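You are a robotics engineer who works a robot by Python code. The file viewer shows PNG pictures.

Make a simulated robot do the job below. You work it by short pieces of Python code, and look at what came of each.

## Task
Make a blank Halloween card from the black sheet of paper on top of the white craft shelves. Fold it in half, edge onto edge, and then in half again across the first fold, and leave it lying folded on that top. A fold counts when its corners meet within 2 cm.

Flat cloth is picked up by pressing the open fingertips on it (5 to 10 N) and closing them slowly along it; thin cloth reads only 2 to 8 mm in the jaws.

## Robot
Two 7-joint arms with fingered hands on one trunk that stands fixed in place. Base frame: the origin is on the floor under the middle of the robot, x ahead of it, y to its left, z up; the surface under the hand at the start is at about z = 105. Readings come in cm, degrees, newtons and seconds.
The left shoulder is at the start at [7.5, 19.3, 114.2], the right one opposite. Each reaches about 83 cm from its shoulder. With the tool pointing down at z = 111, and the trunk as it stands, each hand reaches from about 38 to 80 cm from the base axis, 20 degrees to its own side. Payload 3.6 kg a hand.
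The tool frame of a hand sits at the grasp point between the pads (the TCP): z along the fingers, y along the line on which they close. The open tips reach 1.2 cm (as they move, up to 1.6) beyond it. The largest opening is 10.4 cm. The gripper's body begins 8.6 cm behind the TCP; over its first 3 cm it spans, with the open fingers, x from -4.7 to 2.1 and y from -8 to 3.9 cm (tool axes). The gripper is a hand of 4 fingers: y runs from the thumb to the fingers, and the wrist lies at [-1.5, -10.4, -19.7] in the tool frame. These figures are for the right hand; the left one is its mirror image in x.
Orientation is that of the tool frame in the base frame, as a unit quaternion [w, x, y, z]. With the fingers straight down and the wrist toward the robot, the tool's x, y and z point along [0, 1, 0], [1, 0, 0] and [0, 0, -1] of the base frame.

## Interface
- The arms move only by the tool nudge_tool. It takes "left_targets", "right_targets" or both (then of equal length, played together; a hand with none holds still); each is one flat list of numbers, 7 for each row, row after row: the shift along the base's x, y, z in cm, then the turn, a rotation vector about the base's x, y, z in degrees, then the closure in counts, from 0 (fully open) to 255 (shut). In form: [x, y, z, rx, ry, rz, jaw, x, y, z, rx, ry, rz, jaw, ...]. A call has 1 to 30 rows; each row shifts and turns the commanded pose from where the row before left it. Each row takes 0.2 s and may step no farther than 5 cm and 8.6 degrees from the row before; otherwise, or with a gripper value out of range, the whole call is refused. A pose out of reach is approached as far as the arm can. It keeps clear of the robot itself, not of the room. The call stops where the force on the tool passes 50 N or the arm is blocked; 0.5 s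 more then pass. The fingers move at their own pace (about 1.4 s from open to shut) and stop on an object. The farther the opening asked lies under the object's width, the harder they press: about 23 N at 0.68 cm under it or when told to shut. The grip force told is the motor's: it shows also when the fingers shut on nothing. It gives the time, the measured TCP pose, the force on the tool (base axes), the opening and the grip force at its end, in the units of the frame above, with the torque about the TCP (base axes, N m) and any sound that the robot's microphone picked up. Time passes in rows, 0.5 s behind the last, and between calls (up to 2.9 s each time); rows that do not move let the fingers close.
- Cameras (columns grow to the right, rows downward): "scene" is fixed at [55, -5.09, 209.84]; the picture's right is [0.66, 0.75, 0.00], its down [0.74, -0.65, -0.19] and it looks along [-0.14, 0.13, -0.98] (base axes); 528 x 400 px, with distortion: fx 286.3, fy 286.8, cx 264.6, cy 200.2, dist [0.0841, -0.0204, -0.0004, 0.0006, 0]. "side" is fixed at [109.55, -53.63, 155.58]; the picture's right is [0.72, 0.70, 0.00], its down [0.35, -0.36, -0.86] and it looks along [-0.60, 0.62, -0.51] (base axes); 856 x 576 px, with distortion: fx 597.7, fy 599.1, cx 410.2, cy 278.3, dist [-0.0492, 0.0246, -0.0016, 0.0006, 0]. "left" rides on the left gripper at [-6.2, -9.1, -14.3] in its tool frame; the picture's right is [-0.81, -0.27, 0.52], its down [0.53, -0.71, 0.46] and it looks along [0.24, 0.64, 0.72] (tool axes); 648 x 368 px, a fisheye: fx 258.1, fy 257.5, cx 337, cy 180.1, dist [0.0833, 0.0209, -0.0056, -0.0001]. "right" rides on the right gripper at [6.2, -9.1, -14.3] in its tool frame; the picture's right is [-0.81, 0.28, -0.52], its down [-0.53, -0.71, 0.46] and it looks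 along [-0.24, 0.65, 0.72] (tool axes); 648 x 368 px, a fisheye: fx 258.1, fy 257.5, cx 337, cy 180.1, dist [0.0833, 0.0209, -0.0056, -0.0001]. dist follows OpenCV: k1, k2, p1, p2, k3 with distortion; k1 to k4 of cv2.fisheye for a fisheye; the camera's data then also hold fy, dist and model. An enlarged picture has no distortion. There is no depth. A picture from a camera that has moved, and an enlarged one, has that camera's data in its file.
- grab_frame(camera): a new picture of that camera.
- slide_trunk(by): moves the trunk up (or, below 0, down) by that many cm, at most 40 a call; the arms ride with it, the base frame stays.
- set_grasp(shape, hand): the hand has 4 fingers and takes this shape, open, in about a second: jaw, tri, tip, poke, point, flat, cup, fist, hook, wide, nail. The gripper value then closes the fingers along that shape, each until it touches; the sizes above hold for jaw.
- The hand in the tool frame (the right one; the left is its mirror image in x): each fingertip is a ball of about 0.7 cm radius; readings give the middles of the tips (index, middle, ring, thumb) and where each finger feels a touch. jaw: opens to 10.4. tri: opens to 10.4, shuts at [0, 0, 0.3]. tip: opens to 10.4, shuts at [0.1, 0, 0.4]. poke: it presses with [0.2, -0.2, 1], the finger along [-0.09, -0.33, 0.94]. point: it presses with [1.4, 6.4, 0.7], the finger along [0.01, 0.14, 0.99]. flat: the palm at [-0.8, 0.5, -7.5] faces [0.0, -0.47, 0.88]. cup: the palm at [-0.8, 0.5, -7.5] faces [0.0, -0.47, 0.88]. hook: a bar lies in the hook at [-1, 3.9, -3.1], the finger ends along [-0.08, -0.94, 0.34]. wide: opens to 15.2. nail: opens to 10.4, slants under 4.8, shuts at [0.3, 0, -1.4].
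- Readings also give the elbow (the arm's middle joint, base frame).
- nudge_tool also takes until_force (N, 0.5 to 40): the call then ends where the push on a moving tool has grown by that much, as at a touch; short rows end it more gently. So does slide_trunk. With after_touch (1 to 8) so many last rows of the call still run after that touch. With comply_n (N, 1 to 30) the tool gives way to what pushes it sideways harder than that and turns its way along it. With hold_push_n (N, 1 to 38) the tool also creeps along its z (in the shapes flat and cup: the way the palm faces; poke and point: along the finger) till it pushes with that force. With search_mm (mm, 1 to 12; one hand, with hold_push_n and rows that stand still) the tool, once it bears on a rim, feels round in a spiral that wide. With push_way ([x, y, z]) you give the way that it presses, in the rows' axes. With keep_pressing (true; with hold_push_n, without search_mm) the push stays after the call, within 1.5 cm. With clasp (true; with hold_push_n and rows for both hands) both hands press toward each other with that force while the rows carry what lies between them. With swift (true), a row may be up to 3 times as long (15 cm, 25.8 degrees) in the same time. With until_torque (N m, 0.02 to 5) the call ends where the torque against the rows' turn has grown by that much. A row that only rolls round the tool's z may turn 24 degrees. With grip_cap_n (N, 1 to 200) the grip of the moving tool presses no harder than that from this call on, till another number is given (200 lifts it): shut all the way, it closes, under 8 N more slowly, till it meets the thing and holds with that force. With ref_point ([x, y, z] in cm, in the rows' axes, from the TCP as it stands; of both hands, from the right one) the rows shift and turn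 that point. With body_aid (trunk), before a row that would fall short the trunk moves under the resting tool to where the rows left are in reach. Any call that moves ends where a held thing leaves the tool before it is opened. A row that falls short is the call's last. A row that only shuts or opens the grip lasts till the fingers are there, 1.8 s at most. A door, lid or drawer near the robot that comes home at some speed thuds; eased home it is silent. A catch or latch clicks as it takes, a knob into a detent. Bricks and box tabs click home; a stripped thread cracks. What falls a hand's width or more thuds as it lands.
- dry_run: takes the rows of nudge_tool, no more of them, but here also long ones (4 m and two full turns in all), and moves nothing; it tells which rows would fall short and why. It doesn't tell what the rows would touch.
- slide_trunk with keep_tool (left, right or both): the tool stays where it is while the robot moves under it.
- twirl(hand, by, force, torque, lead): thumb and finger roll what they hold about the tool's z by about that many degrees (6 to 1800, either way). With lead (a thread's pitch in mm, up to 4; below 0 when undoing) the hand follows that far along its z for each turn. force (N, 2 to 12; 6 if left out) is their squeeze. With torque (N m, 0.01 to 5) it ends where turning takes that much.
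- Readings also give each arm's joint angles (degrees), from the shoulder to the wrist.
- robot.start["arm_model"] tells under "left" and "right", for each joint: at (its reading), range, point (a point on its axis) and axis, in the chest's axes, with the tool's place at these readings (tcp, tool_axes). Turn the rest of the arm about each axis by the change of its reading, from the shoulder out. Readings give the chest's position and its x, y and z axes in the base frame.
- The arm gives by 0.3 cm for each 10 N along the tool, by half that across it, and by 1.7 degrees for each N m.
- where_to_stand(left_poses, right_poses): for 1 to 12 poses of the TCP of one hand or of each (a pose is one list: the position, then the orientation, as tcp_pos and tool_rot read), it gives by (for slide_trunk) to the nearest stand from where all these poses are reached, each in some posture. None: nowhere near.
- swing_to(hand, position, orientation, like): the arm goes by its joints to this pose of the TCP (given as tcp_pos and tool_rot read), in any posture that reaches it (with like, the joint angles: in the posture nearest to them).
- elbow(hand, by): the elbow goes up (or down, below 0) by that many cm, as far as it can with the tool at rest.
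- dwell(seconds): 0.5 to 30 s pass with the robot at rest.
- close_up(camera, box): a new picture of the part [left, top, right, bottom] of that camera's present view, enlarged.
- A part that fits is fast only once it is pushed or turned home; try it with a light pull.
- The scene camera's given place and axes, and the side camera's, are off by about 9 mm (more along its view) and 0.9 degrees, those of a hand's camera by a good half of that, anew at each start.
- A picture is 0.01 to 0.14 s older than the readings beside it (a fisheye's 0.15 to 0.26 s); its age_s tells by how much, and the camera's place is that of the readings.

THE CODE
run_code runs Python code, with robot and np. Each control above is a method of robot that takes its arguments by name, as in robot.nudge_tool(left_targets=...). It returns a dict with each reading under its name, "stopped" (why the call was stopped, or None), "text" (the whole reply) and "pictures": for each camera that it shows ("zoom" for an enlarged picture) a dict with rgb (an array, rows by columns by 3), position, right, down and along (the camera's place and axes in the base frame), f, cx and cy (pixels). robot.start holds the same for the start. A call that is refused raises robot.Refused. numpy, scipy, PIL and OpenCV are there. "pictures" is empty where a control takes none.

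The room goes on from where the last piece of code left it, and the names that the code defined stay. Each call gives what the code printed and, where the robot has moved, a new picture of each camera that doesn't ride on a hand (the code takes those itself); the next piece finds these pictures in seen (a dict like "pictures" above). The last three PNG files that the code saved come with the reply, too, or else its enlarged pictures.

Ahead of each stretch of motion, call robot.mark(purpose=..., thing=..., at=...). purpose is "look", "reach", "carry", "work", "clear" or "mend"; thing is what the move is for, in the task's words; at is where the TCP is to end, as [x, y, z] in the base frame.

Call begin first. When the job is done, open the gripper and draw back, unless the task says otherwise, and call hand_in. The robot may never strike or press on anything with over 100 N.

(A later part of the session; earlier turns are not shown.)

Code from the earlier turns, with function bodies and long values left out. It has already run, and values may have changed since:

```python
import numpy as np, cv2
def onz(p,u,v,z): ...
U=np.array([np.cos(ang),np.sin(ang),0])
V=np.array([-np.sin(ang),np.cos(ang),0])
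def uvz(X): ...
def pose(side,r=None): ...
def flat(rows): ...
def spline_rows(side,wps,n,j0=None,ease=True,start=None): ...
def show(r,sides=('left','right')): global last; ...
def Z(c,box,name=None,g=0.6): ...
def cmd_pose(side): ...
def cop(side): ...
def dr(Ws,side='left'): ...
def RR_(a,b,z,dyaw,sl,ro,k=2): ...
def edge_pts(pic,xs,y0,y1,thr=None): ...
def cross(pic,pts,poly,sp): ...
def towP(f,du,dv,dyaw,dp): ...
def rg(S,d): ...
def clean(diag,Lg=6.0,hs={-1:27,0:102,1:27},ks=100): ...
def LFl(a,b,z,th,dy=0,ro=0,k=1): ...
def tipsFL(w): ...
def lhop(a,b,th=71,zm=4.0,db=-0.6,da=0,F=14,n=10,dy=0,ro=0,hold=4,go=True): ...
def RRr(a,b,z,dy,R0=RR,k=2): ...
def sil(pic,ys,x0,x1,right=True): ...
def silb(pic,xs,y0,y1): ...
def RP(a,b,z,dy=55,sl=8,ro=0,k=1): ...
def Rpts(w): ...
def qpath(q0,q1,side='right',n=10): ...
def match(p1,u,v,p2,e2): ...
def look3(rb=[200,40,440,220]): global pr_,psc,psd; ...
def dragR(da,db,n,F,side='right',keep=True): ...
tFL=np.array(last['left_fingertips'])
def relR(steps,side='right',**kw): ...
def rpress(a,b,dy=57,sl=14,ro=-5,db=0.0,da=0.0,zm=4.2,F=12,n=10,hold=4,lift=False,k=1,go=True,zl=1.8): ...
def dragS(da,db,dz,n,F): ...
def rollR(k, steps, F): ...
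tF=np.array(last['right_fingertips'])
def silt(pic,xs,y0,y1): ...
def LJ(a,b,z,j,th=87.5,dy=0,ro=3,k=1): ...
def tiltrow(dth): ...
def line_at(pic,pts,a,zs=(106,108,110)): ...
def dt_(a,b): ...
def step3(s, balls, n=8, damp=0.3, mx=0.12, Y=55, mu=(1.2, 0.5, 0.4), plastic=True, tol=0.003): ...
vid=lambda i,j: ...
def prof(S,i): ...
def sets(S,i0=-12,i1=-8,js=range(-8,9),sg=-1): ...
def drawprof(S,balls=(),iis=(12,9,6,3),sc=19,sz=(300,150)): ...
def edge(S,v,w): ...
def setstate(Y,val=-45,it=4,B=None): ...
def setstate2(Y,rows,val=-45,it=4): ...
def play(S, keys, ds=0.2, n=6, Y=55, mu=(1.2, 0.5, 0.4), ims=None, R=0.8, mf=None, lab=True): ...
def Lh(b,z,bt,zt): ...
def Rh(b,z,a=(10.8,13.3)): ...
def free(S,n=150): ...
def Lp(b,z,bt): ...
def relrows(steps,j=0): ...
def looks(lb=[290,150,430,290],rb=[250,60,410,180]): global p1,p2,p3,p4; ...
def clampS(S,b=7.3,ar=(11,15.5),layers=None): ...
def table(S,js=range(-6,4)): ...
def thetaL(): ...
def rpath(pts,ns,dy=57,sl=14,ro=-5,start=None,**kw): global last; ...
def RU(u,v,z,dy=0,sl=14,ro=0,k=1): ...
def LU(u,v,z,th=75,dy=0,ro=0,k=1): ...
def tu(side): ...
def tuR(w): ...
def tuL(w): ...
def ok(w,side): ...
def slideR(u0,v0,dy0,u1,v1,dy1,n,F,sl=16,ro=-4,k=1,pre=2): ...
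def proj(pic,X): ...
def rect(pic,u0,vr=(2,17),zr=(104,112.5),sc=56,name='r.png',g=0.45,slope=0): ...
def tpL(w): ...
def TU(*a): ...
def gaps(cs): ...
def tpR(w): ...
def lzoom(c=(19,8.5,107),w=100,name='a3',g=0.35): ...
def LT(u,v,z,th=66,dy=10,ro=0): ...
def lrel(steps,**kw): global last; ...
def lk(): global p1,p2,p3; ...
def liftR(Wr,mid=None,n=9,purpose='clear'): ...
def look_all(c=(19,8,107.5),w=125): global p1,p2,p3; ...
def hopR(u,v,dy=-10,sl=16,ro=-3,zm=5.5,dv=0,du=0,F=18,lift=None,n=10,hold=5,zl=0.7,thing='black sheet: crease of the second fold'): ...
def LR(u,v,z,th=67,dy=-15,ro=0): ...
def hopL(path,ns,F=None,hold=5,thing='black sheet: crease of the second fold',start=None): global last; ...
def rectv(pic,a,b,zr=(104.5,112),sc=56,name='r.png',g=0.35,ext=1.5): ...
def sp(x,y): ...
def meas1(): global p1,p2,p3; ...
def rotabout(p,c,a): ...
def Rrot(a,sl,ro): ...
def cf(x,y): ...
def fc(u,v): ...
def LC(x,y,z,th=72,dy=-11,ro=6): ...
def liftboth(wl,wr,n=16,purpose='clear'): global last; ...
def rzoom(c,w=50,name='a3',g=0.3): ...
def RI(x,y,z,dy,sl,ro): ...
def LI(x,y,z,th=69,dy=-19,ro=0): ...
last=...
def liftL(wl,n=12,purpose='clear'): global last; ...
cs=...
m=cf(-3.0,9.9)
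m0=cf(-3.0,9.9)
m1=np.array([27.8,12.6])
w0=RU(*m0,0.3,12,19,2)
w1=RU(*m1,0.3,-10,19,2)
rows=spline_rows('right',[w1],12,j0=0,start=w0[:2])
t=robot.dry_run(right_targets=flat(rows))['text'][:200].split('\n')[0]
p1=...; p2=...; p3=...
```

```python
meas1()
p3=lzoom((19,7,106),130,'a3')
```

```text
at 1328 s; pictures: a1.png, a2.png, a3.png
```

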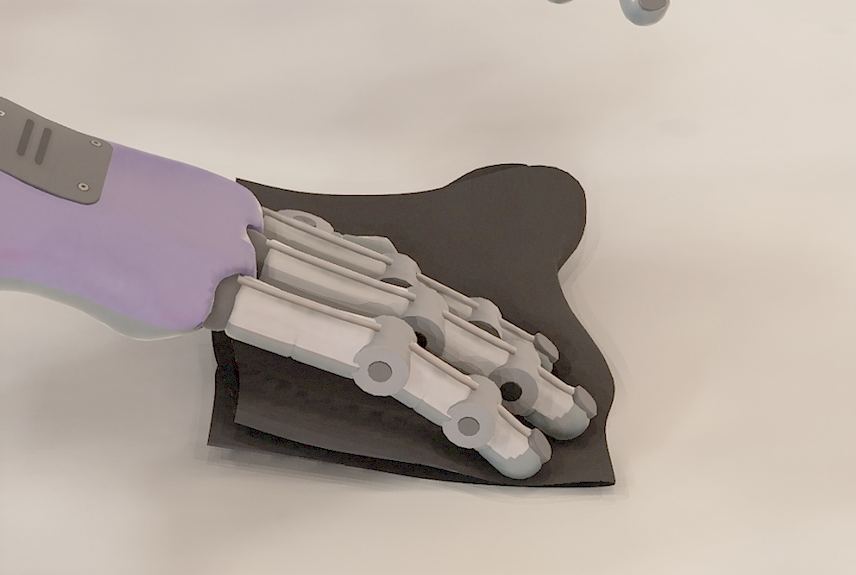

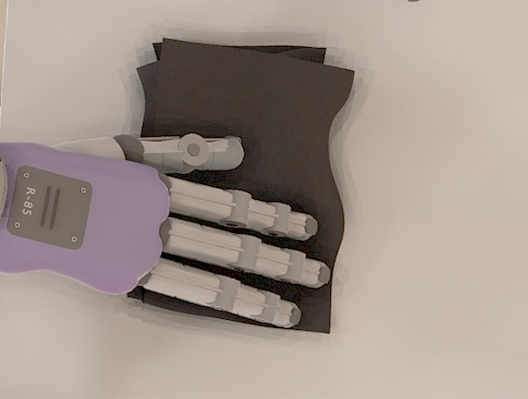

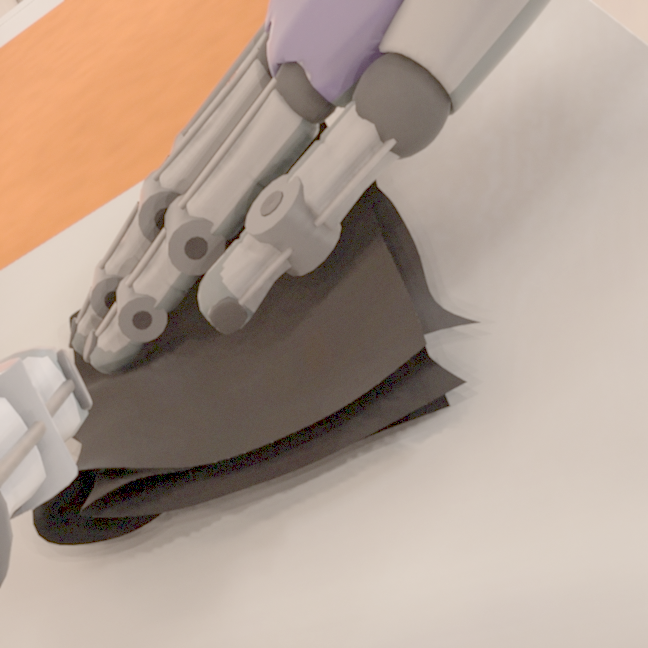

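```python
cs={'D':TU((p1,236,179),(p2,163,38),(p3,426,347)),'A':TU((p2,136,68),(p3,480,322)),'B':TU((p2,152,44),(p3,466,382))}
print(cs,gaps(cs))
print('K',TU((p1,615,484),(p2,330,333)),'M2',TU((p1,207,445),(p2,127,297)))
print(uvz(onz(p3,449,405,105.2)))
p4=rzoom((17,4,106),70,'a4')
p5=lzoom((16.5,4,106),50,'a5')
```

```text
{'D': (array([ 15.22,   4.58, 107.  ]), array([0.06, 0.11, 0.17])), 'A': (array([ 16.61,   3.22, 105.93]), array([0.15, 0.15])), 'B': (array([ 15.22,   4.08, 105.66]), array([0.14, 0.14]))} {'DA': 2.22, 'DB': 1.43, 'AB': 1.66}
K (array([ 30.28,  13.57, 105.28]), array([0.04, 0.04])) M2 (array([ 28.77,   3.03, 105.97]), array([0.03, 0.03]))
[ 15.37   4.42 105.2 ]
at 1328 s; pictures: a4.png, a5.png
```

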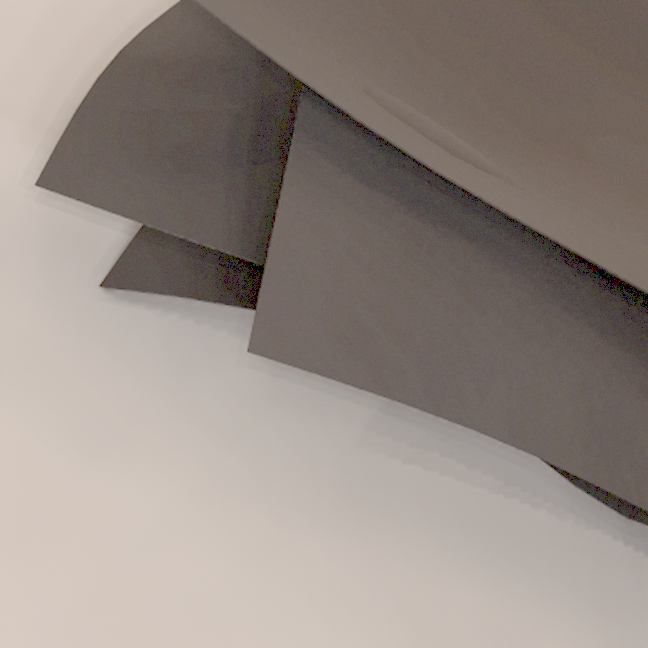

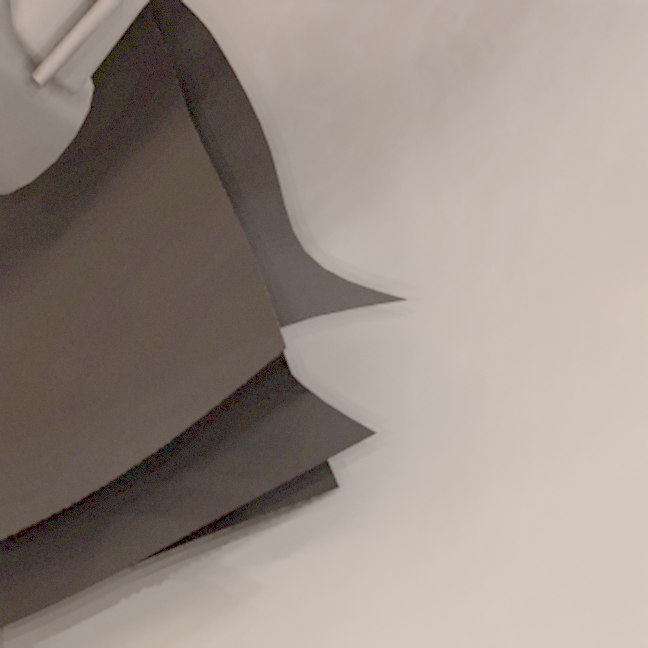

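```python
cs={'D':TU((p1,236,179),(p2,163,38),(p5,286,348)),'A':TU((p4,248,351),(p5,408,299)),'B':TU((p4,36,184),(p5,376,432)),'C':TU((p4,100,286),(p5,339,486))}
print(cs,gaps(cs))
show(robot.dwell(seconds=0.5),('right','left')) if False else None
print(tu('left'),tu('right'))
print(tFL,tF)
```

```text
{'D': (array([ 15.24,   4.56, 107.02]), array([0.07, 0.12, 0.19])), 'A': (array([ 16.48,   3.13, 106.1 ]), array([0.11, 0.11])), 'B': (array([ 15.06,   3.99, 105.87]), array([0.11, 0.11])), 'C': (array([ 15.52,   4.44, 105.16]), array([0.1, 0.1]))} {'DA': 2.1, 'DB': 1.3, 'DC': 1.88, 'AB': 1.68, 'AC': 1.88, 'BC': 0.96}
[[12.7, 14.4, 111.8], [13.3, 17.0, 111.4], [12.0, 18.9, 111.7], [9.0, 10.9, 113.5]] [[24.6, 12.1, 106.1], [27.0, 12.7, 105.7], [29.2, 11.3, 105.8], [21.2, 8.1, 107.4]]
[[-1.18  9.56 -2.49]
 [ 1.1  10.58 -1.9 ]
 [ 3.2   9.67 -2.37]
 [-4.06  5.61 -4.72]] [[ 1.25  9.63 -2.45]
 [-1.11 10.57 -1.84]
 [-3.28  9.8  -2.39]
 [ 3.97  5.66 -4.73]]
at 1328 s; pictures: none, as the robot has not moved
```

```python
CO=np.array([28.77,3.03]);CY=-7.5
print({k:(fc(*v[0][:2]).tolist(),v[0][2]) for k,v in cs.items()})
p6=rzoom((24,4,106),170,'a4')
p7=Z('side',[400,240,445,285],'a5',g=0.35)
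```

```text
{'D': ([-13.61, -0.25], np.float64(107.02)), 'A': ([-12.2, -1.51], np.float64(106.1)), 'B': ([-13.72, -0.84], np.float64(105.87)), 'C': ([-13.32, -0.33], np.float64(105.16))}
at 1328 s; pictures: a4.png, a5.png
```

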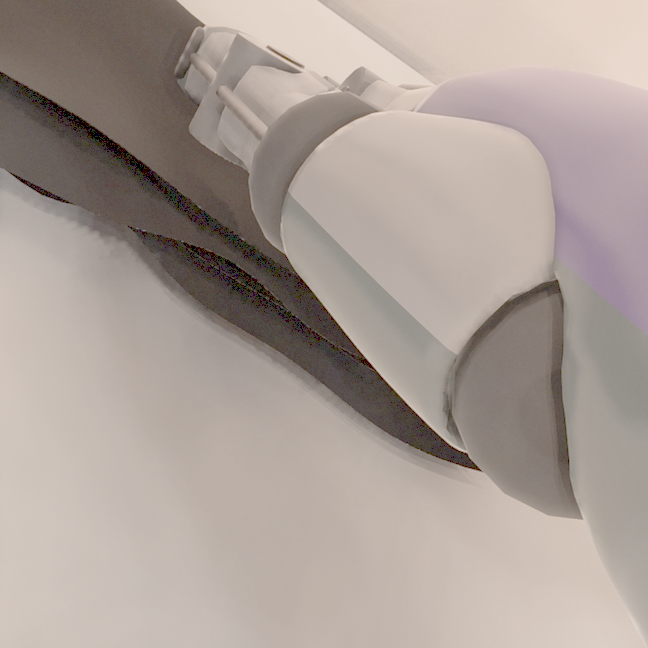

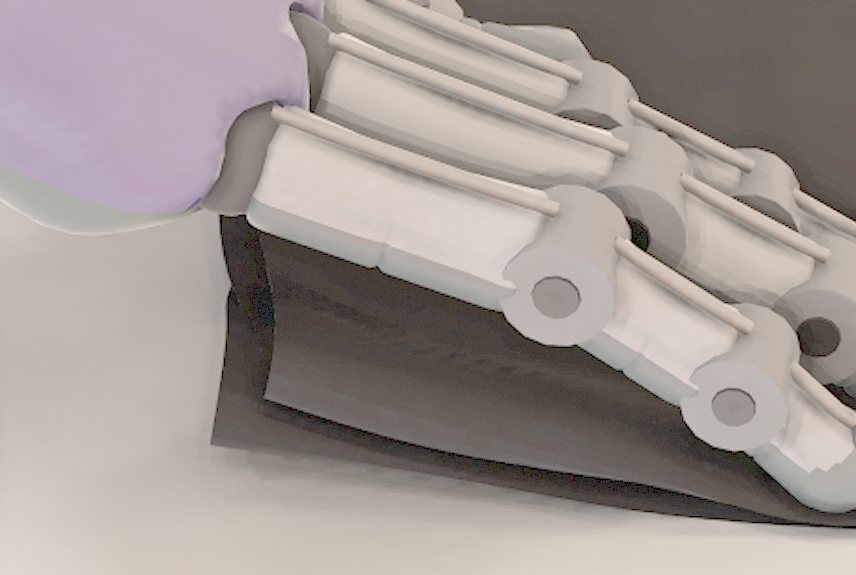

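```python
print(tpR(cmd_pose('right')))
for th,dy,ro in [(67,-18,8),(67,-15,8),(67,-12,8),(62,-15,8),(72,-15,8),(67,-18,-8),(60,-10,8),(55,-8,8)]:
    w=LC(-11.6,-1.15,0.75,th,dy,ro)
    d=w[1]@np.array([0,0.88,0.47]);sl=np.degrees(np.arcsin(-d[2]))
    print(th,dy,ro,'slope',round(sl,1),'dir',round(np.degrees(np.arctan2(d@V,d@U)),1),tuL(w),tpL(w));print('   ',dr([LC(-12.5,-1.15,5,th,dy,ro),w]))
```

```text
{'wrist': [24.3, -11.4, 116.5], 'cam': [17.0, -7.7, 111.7], 'thenar': [20.9, -3.3, 107.3]}
67 -18 8 slope 2.6 dir -18.5 [[15.6, -0.7, 106.4], [17.4, 1.1, 106.0], [17.1, 3.4, 105.8], [10.4, -1.9, 107.1]] {'wrist': [-7.4, 10.7, 112.9], 'cam': [-6.7, 1.8, 109.7], 'body': [10.2, 7.7, 108.7], 'thenar': [-0.3, 2.6, 106.2]}
    every row is in reach
67 -15 8 slope 3.0 dir -15.5 [[15.8, -0.7, 106.4], [17.6, 1.1, 106.0], [17.1, 3.4, 105.8], [10.7, -2.3, 107.1]] {'wrist': [-7.7, 9.4, 113.1], 'cam': [-6.5, 0.5, 109.8], 'body': [10.0, 7.3, 108.7], 'thenar': [-0.2, 1.7, 106.3]}
    every row is in reach
67 -12 8 slope 3.4 dir -12.6 [[16.1, -0.8, 106.4], [17.7, 1.1, 106.0], [17.1, 3.4, 105.8], [11.1, -2.6, 107.2]] {'wrist': [-7.9, 8.1, 113.3], 'cam': [-6.3, -0.7, 110.0], 'body': [9.9, 6.9, 108.8], 'thenar': [-0.1, 0.8, 106.4]}
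    every row is in reach
62 -15 8 slope -2.0 dir -14.9 [[15.8, -0.7, 106.4], [17.6, 1.1, 106.1], [17.1, 3.4, 105.8], [10.7, -2.3, 106.7]] {'wrist': [-8.3, 9.2, 110.9], 'cam': [-6.7, 0.3, 107.9], 'body': [9.8, 7.3, 108.0], 'thenar': [-0.2, 1.5, 104.9]}
    every row is in reach
72 -15 8 slope 7.9 dir -16.2 [[15.8, -0.7, 106.4], [17.6, 1.1, 105.9], [17.1, 3.4, 105.8], [10.8, -2.2, 107.5]] {'wrist': [-6.9, 9.5, 115.3], 'cam': [-6.1, 0.7, 111.7], 'body': [10.3, 7.3, 109.4], 'thenar': [-0.1, 1.9, 107.7]}
    every row is in reach
67 -18 -8 slope 7.5 dir -17.2 [[15.6, -0.7, 105.2], [17.4, 1.1, 105.4], [17.1, 3.4, 105.8], [10.4, -2.1, 105.6]] {'wrist': [-7.4, 8.4, 114.6], 'cam': [-6.7, 0.8, 109.1], 'body': [10.2, 6.7, 109.7], 'thenar': [-0.3, 2.5, 105.9]}
    every row is in reach
60 -10 8 slope -3.3 dir -9.6 [[16.2, -0.8, 106.4], [17.8, 1.2, 106.1], [17.1, 3.4, 105.8], [11.2, -2.9, 106.6]] {'wrist': [-8.8, 6.9, 110.3], 'cam': [-6.4, -1.8, 107.4], 'body': [9.4, 6.6, 107.8], 'thenar': [0.1, -0.1, 104.5]}
    every row is in reach
55 -8 8 slope -7.9 dir -7.0 [[16.4, -0.9, 106.4], [17.8, 1.2, 106.2], [17.1, 3.4, 105.8], [11.5, -3.1, 106.3]] {'wrist': [-9.2, 5.7, 108.1], 'cam': [-6.2, -2.9, 105.6], 'body': [9.1, 6.3, 107.2], 'thenar': [0.4, -0.9, 103.2]}
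    left hand would fall short: row 1 (row 1: joint 4 at its end (1 is at the shoulder); short by 2.0 cm and 4.0 degrees; the last pose is in reach with the trunk moved by 5.0 cm; with body_aid the robot looks for a place from which the rows are in reach)
at 1328 s; pictures: scene, side
```

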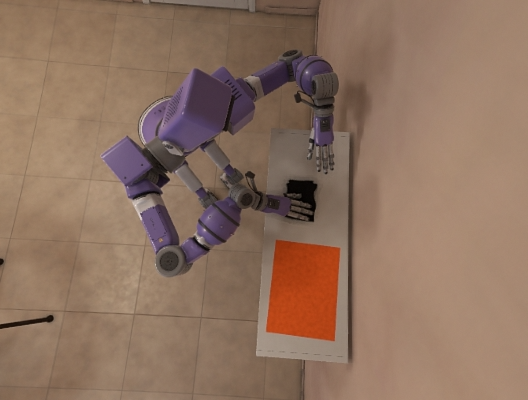

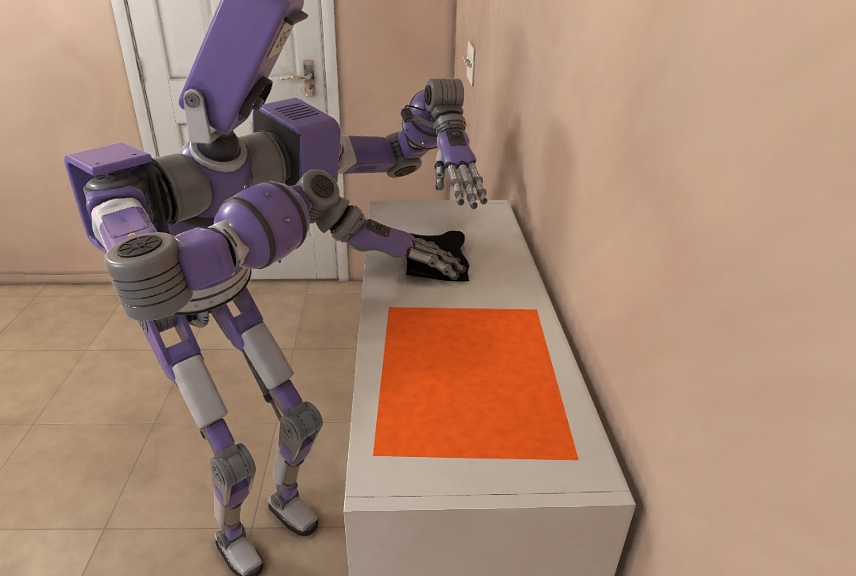

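```python
for th,dy,ro in [(78,-15,12),(82,-14,14),(86,-14,16),(90,-12,18),(82,-10,14),(86,-8,16)]:
    w=LC(-11.6,-1.15,0.75,th,dy,ro)
    print(th,dy,ro,tuL(w),tpL(w));print('   ',dr([LC(-12.5,-1.15,5,th,dy,ro),w]))
print(last.keys())
```

```text
78 -15 12 [[15.9, -0.7, 106.7], [17.5, 1.1, 106.0], [17.1, 3.4, 105.8], [10.9, -2.0, 108.4]] {'wrist': [-5.8, 10.3, 117.3], 'cam': [-5.4, 1.4, 114.1], 'body': [10.8, 7.6, 109.9], 'thenar': [0.1, 2.3, 109.5]}
    every row is in reach
82 -14 14 [[15.9, -0.7, 106.9], [17.5, 1.1, 106.0], [17.1, 3.4, 105.8], [11.1, -2.0, 108.9]] {'wrist': [-4.9, 10.5, 118.8], 'cam': [-4.8, 1.5, 115.7], 'body': [11.1, 7.7, 110.2], 'thenar': [0.4, 2.3, 110.7]}
    every row is in reach
86 -14 16 [[15.9, -0.6, 107.0], [17.5, 1.1, 106.0], [17.1, 3.4, 105.8], [11.3, -1.8, 109.4]] {'wrist': [-3.9, 11.1, 120.1], 'cam': [-4.1, 2.1, 117.1], 'body': [11.5, 7.8, 110.5], 'thenar': [0.8, 2.7, 111.7]}
    every row is in reach
90 -12 18 [[16.1, -0.6, 107.2], [17.6, 1.1, 106.0], [17.1, 3.4, 105.8], [11.6, -1.8, 109.9]] {'wrist': [-2.9, 11.1, 121.5], 'cam': [-3.2, 2.1, 118.7], 'body': [11.8, 7.9, 110.9], 'thenar': [1.3, 2.6, 113.0]}
    every row is in reach
82 -10 14 [[16.2, -0.7, 106.9], [17.7, 1.2, 106.0], [17.1, 3.4, 105.8], [11.6, -2.4, 109.0]] {'wrist': [-5.1, 9.0, 119.2], 'cam': [-4.5, 0.1, 116.1], 'body': [10.9, 7.2, 110.3], 'thenar': [0.6, 1.2, 110.9]}
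    every row is in reach
86 -8 16 [[16.4, -0.7, 107.0], [17.8, 1.2, 106.0], [17.1, 3.4, 105.8], [11.9, -2.4, 109.6]] {'wrist': [-4.1, 9.0, 120.7], 'cam': [-3.6, -0.0, 117.7], 'body': [11.2, 7.3, 110.7], 'thenar': [1.1, 1.1, 112.2]}
    every row is in reach
dict_keys(['stopped', 'text', 'time', 'left_tcp_pos', 'left_tool_rot', 'left_contact_force', 'left_ft_torque', 'left_finger_gap', 'left_grip_force', 'left_shape', 'left_fingertips', 'left_joint angles', 'left_elbow', 'right_tcp_pos', 'right_tool_rot', 'right_contact_force', 'right_ft_torque', 'right_finger_gap', 'right_grip_force', 'right_shape', 'right_fingertips', 'right_joint angles', 'right_elbow', 'trunk travel left (down, up)', 'chest position', 'chest axes', 'pictures', 'arm_model', "left joints allow a turn about the tool's z of", "right joints allow a turn about the tool's z of", 'stopped in row 12 (right hand)', 'right_touch', 'right_still pressing with', 'left_mean force', 'right_mean force', 'stopped in row 7 (left hand)', 'left_touch', 'stopped in row 14 (right hand)', 'stopped in row 8 (left hand)', 'left_still pressing with', 'stopped in row 9 (right hand)', 'stopped in row 12 (left hand)', 'right hand out of reach, approached as far as the arm can', 'stopped in row 7 (right hand)'])
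at 1328 s; pictures: scene, side
```

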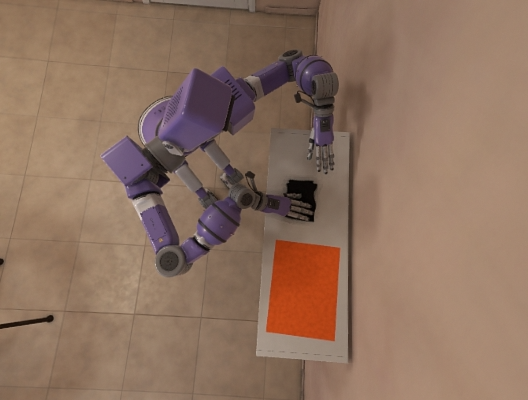

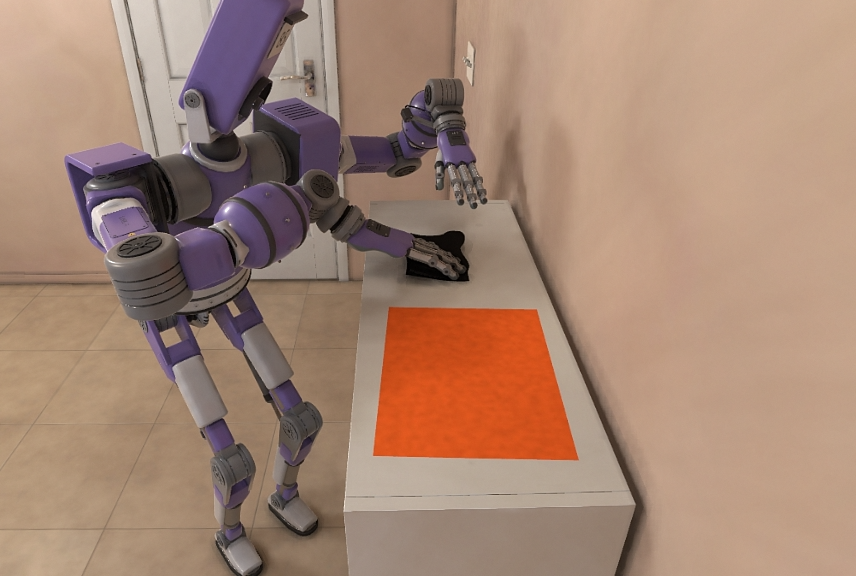

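```python
for th,dy,ro in [(90,-2,19),(88,-5,18)]:
    w=LC(-11.5,-1.15,0.75,th,dy,ro);print(th,dy,ro,tuL(w),tpL(w));t=dr([LC(-13,-1.3,5,th,dy,ro),w]);print(t)
    if t.startswith('every'): break
PIN=(th,dy,ro)
pl=cmd_pose('left')
Ws=[LC(-14.5,4.5,6.0,86,2,15),LC(-12.3,-1.3,4.2,*PIN),LC(-11.5,-1.3,2.6,*PIN)]
rows=spline_rows('left',Ws,13,j0=0,start=pl)
t=robot.dry_run(left_targets=flat(rows))['text'][:200].split('\n')[0];print(t)
if t.startswith('every'):
    robot.mark(purpose='mend',thing='black sheet: upper inner corner',at=Ws[-1][0].round(1).tolist())
    r=robot.nudge_tool(left_targets=flat(rows));last={**last,**r};print(r['stopped'],r['left_contact_force'],r['right_contact_force'],tu('left'))
    p4=rzoom((17,4,106),90,'a3');meas1()
```

```text
90 -2 19 [[17.0, -0.7, 107.3], [18.1, 1.2, 106.0], [17.2, 3.4, 105.8], [12.9, -2.6, 110.3]] {'wrist': [-2.9, 8.1, 122.5], 'cam': [-1.9, -1.0, 119.9], 'body': [11.5, 7.0, 111.1], 'thenar': [2.1, 0.2, 113.9]}
every row is in reach
every row is in reach
None [0.1, -0.1, -0.4] [-1.6, 2.9, 18.9] [[17.1, -0.8, 109.1], [18.1, 1.3, 107.8], [17.3, 3.4, 107.6], [13.0, -2.6, 112.1]]
at 1332 s; pictures: scene, side, a3.png, a1.png, a2.png
```

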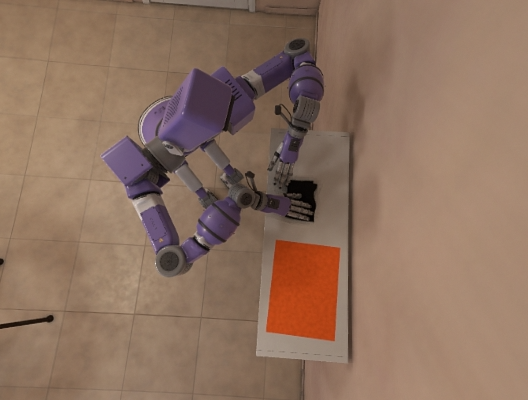

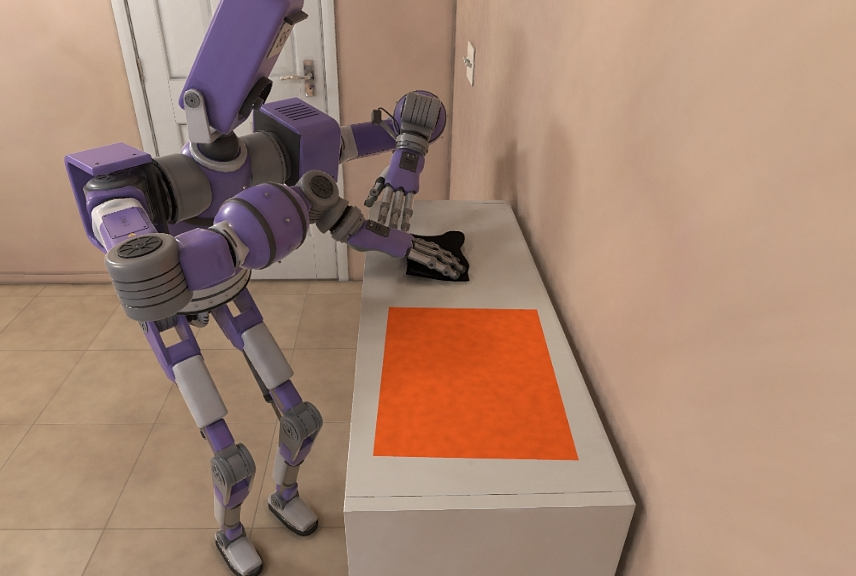

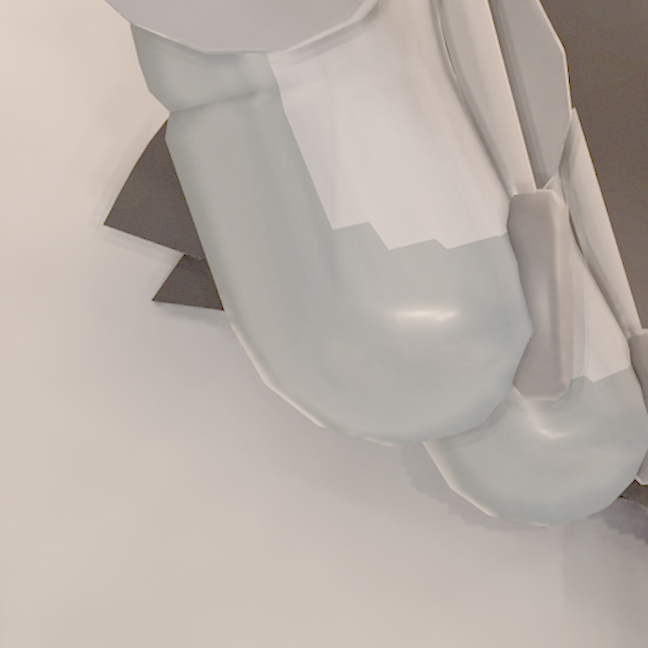

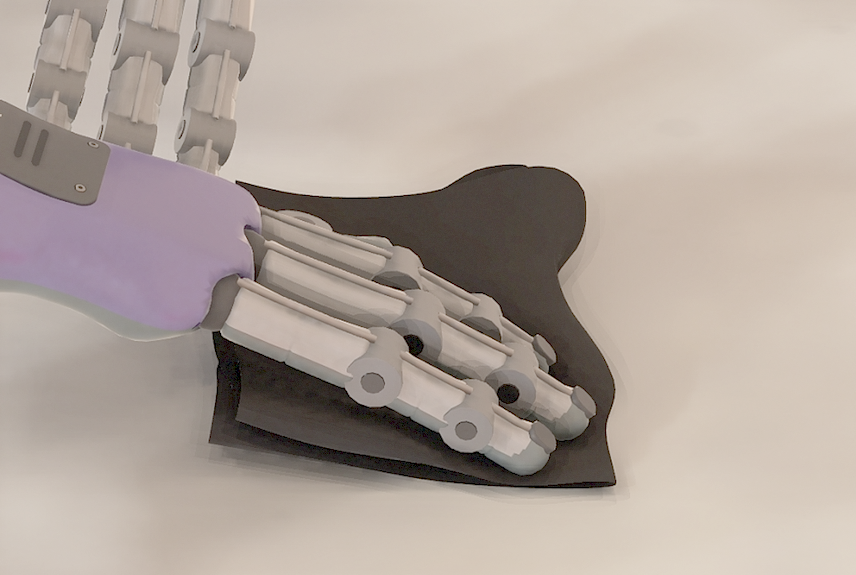

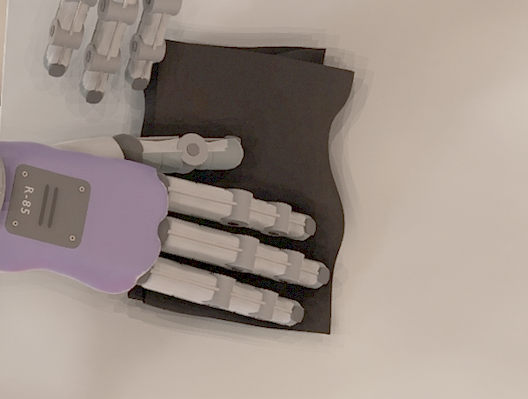

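```python
ok=hopL([LR(16.9,3.42,1.75,*PIN),LR(16.85,3.7,0.85,*PIN)],[2,3],F=8,hold=6,thing='black sheet: upper inner corner')
print(tu('left'))
p4=lzoom((17,4,106),70,'a3');meas1()
```

```text
None [0.0, 0.5, 0.8] [[16.6, -0.5, 107.4], [17.7, 1.6, 106.1], [16.9, 3.7, 105.9], [12.5, -2.3, 110.4]]
t 1335.0 stopped None
left tcp uvz [  7.18   0.22 103.91] F [0.3, -1.6, 5.8] T [-0.23, -0.48, -0.09] gap 0.0 grip 0.1 q [16.5, 77.0, 36.7, 136.9, 114.8, -75.5, 6.1] elbow [-29.51   5.98 109.33]
   tips [[16.74, -0.49, 106.99], [17.78, 1.33, 105.64], [17.18, 3.63, 105.69], [12.59, -2.29, 109.85]]
  | left_mean force: [-0.52, -0.08, 2.91]
  | left_still pressing with: 8
  | left_touch: [-, [1.24, 10.61, -1.26], -, -]
  | right_mean force: [-1.03, 2.87, 18.73]
  | right_still pressing with: 18
  | left joints allow a turn about the tool's z of: [190.0, -20.0]
  | chest position: [5.45, -0.03, 115.91]
cop [ 16.21   2.73 105.05]
[[16.7, -0.5, 107.0], [17.8, 1.3, 105.6], [17.2, 3.6, 105.7], [12.6, -2.3, 109.8]]
at 1335 s; pictures: scene, side, a3.png, a1.png, a2.png
```

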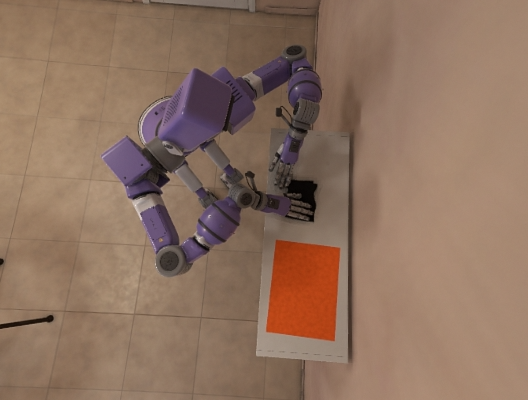

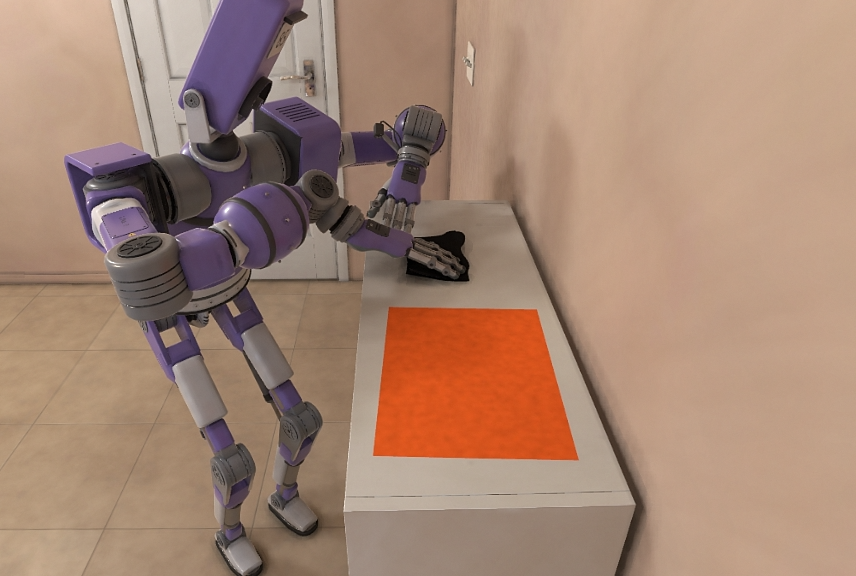

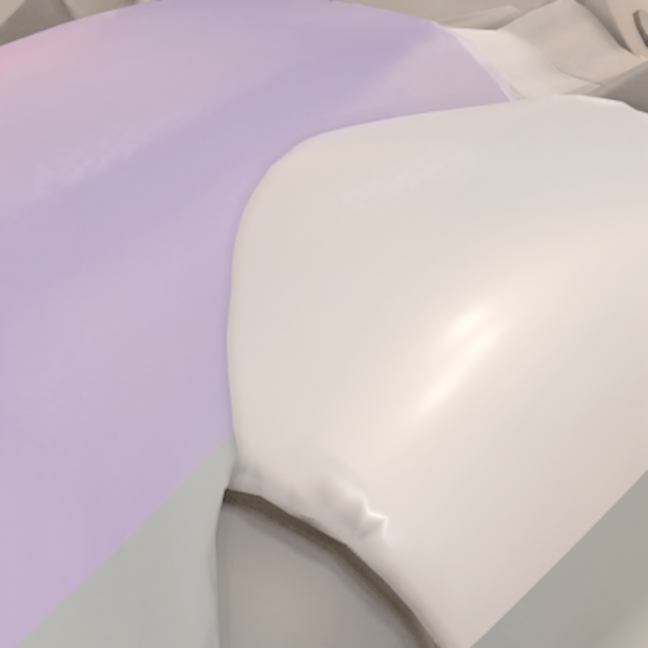

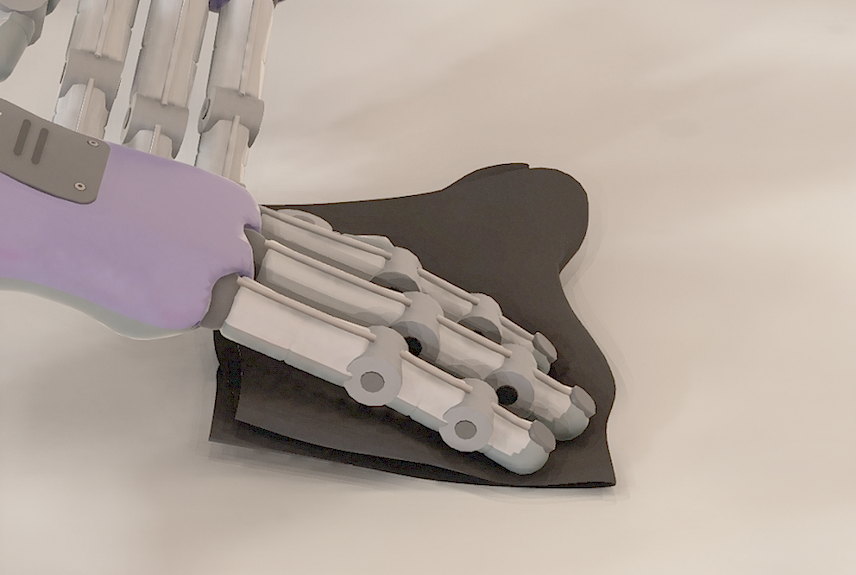

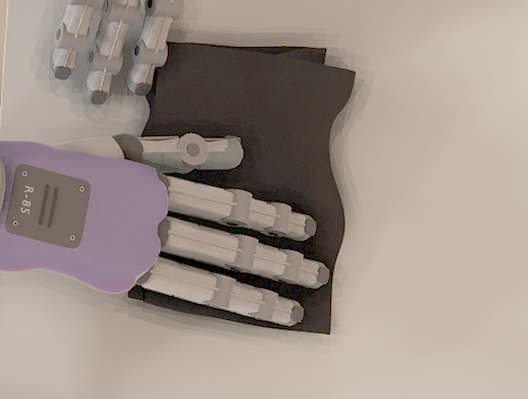

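```python
p4=rzoom((17.5,3.5,105.8),90,'a3');p5=Z('scene',[282,176,302,191],'a4',g=0.4)
```

```text
at 1335 s; pictures: a3.png, a4.png
```

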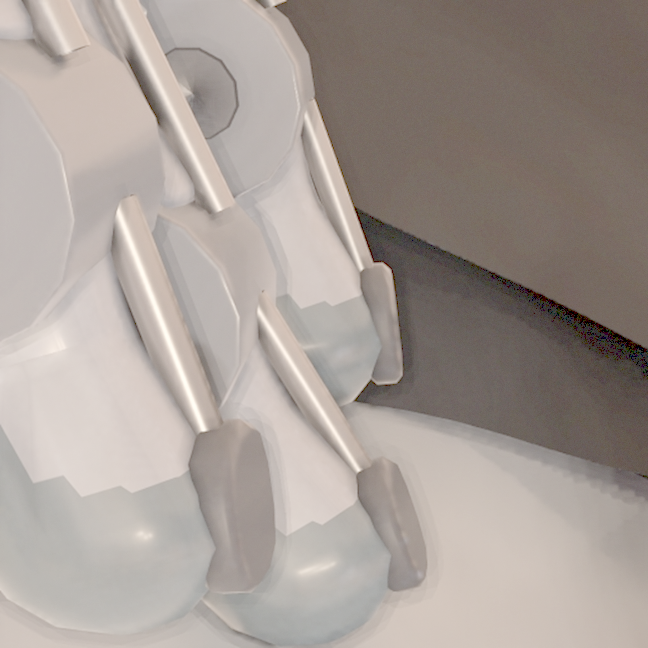

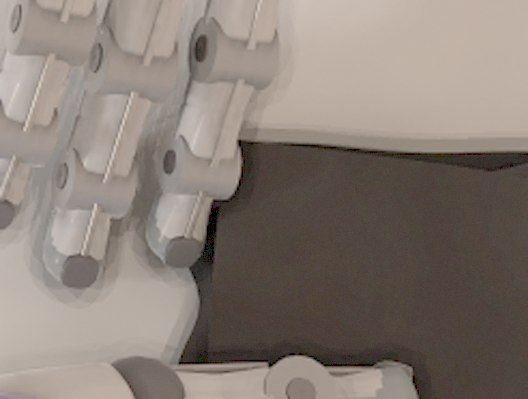

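```python
def tipW(side,k):
    p,R=pose(side);return p+R@np.array(last[side+'_fingertips'][k])
print(last['left_fingertips'],tu('left'))
def rollrows(side,k,shift,rot,n,F,hold=2,thing='black sheet: upper inner corner',purpose='mend'):
    global last
    p,R=pose(side);ref=(tFL if side=='left' else tF)[k]@R.T
    rows=[list(np.array(shift)/n)+list(np.array(rot)/n)+[0] for i in range(n)]+[[0]*7]*hold
    robot.mark(purpose=purpose,thing=thing,at=(p+np.array(shift)).round(1).tolist())
    r=robot.nudge_tool(**{side+'_targets':flat(rows)},ref_point=ref.tolist(),hold_push_n=F,push_way=[0,0,-1],keep_pressing=True)
    show(r,(side,));print('cop',uvz(cop(side)));return r
r=rollrows('left',2,V*0.3,-U*7,4,8)
p4=rzoom((17.5,3.5,105.8),90,'a3');p5=Z('scene',[282,176,302,191],'a4',g=0.4)
```

```text
[[-1.25, 9.68, -2.48], [0.96, 10.6, -1.77], [3.09, 9.93, -2.58], [-4.06, 5.69, -4.68]] [[16.7, -0.5, 107.0], [17.8, 1.3, 105.6], [17.2, 3.6, 105.7], [12.6, -2.3, 109.8]]
t 1336.7 stopped None
left tcp uvz [  7.21   0.4  104.11] F [-0.6, -2.2, 9.2] T [-0.43, -0.95, -0.22] gap 0.0 grip 0.0 q [16.5, 76.5, 34.6, 132.8, 120.0, -75.1, 3.4] elbow [-29.53   5.76 108.74]
   tips [[16.72, -0.05, 107.38], [17.75, 1.82, 105.99], [17.11, 3.93, 105.55], [12.51, -1.48, 110.36]]
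  | left_mean force: [-0.01, -1.66, 8.47]
  | left_still pressing with: 8
  | left_touch: [-, -, [3.43, 9.82, -1.98], -]
  | right_mean force: [-0.41, 3.25, 18.24]
  | right_still pressing with: 18
  | left joints allow a turn about the tool's z of: [180.0, -50.0]
  | chest position: [5.44, -0.03, 115.91]
cop [ 18.07   3.77 105.05]
at 1337 s; pictures: scene, side, a3.png, a4.png
```

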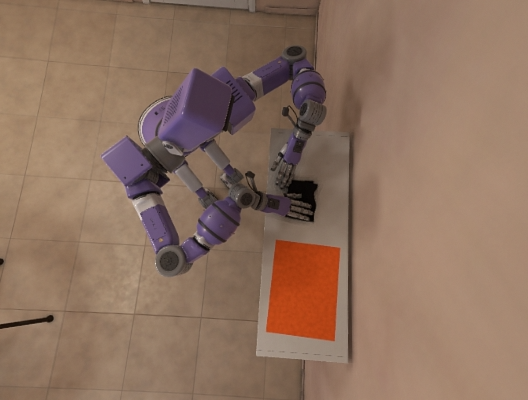

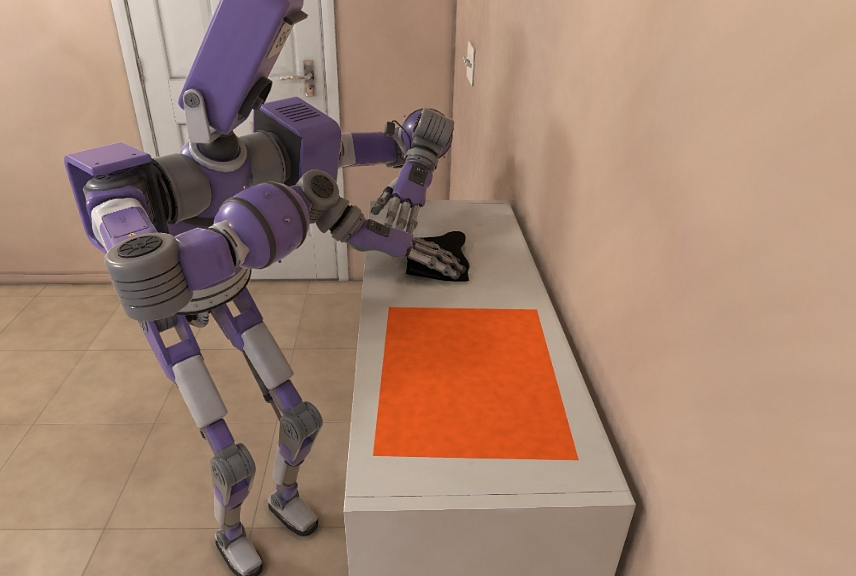

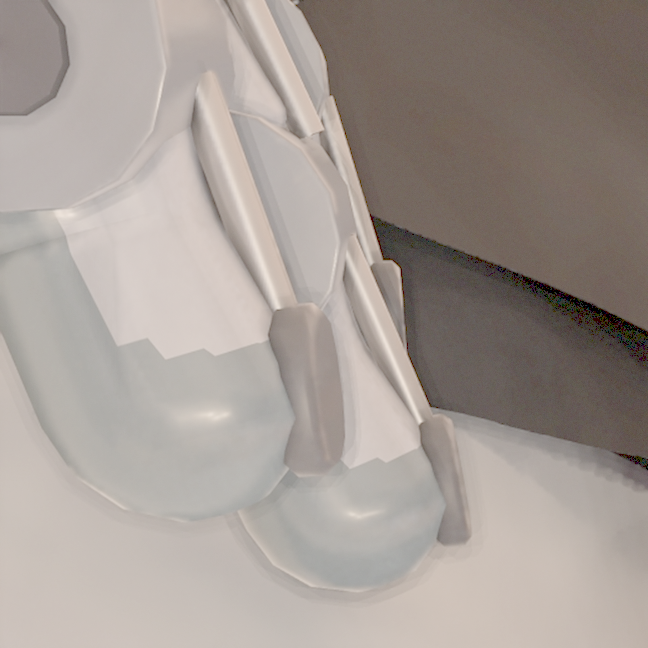

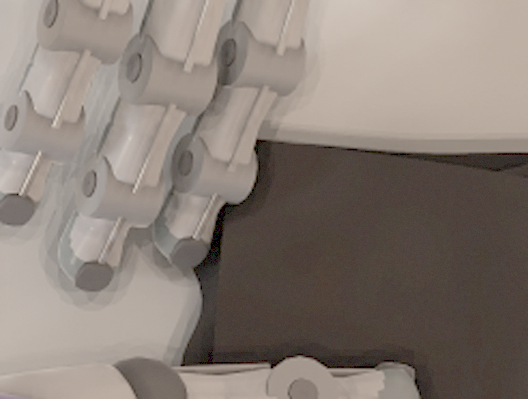

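```python
liftR(RU(28.5,0.0,7.5,0,16,-3),n=10,purpose='mend')
meas1();p3=rzoom((26,3.5,106),70,'a3')
```

```text
every row is in reach
right fingertips at the last pose, as 
t 1339.4 stopped None
right tcp uvz [ 27.29 -10.35 109.27] F [0.3, 0.3, 0.5] T [-0.03, 0.03, 0.0] gap 9.57 grip 0.2 q [131.7, 43.3, -71.3, 135.4, 80.3, -73.4, 49.5] elbow [ 47.33 -43.64 119.94]
   tips [[25.93, -1.08, 113.08], [28.29, -0.16, 112.75], [30.41, -1.07, 113.17], [23.06, -5.46, 114.55]]
  | left_still pressing with: 8
  | left_touch: [-, -, [3.7, 9.69, -1.81], -]
  | right joints allow a turn about the tool's z of: [130.0, -210.0]
  | chest position: [5.71, -0.0, 115.31]
at 1339 s; pictures: scene, side, a1.png, a2.png, a3.png
```

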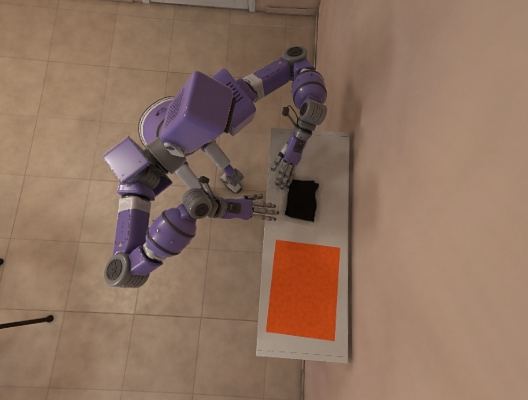

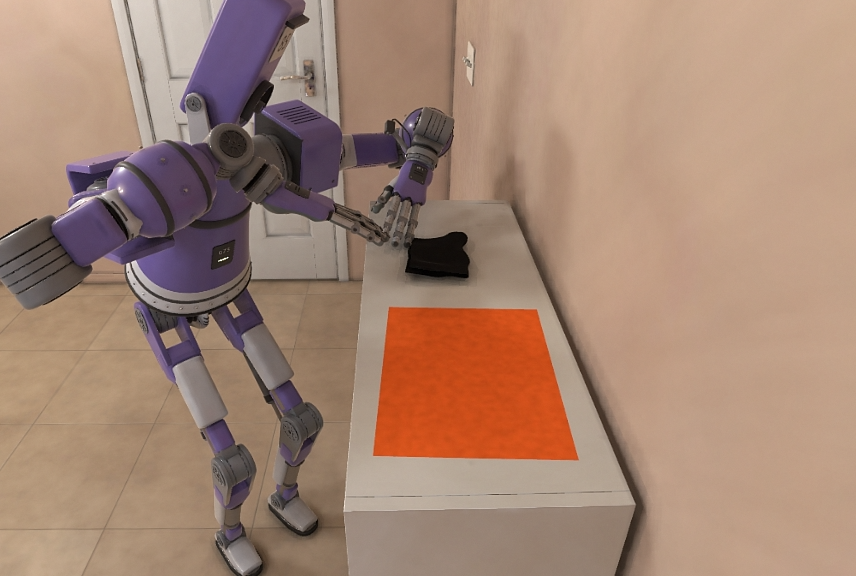

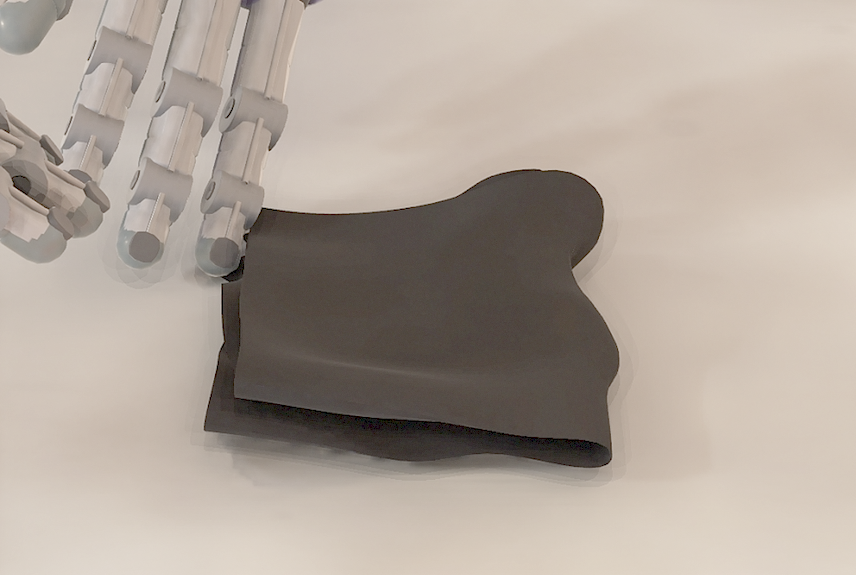

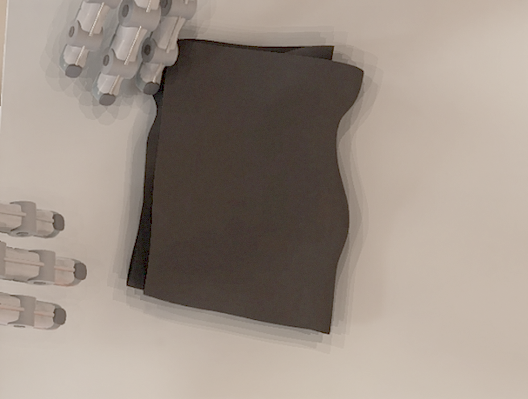

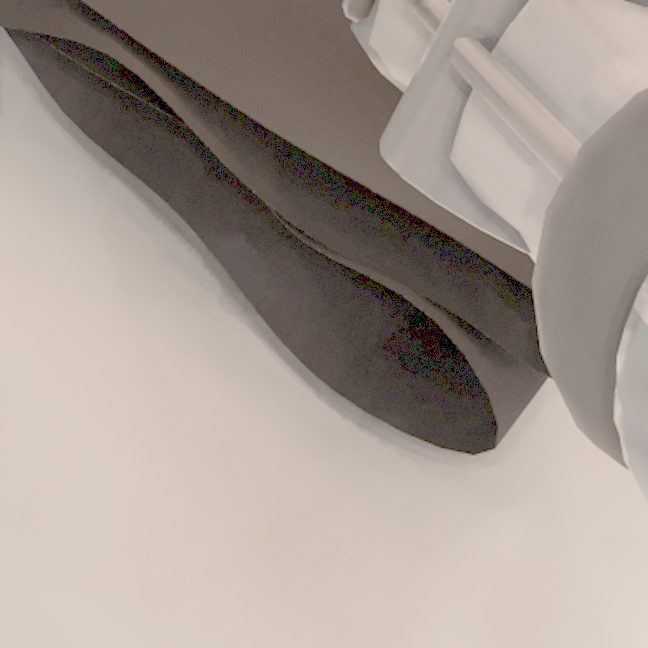

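```python
print('c2',TU((p1,234,398),(p2,144,293)),'M2',TU((p1,204,430),(p2,126,286),(p3,495,445)),'K',TU((p1,610,455),(p2,330,333)))
p5=Z('side',[402,240,436,272],'a4',g=0.3)
p6=lzoom((26,4,106),40,'a5',g=0.3)
I=rectv(p3,(20,3.9),(29,2.95),zr=(104.6,108.6),name='a6.png',g=0.3)
```

```text
c2 (array([ 28.72,   3.77, 107.32]), array([0.07, 0.07])) M2 (array([ 28.38,   2.99, 106.37]), array([0.16, 0.12, 0.14])) K (array([ 30.38,  13.39, 106.23]), array([0.06, 0.06]))
at 1339 s; pictures: a4.png, a5.png, a6.png
```

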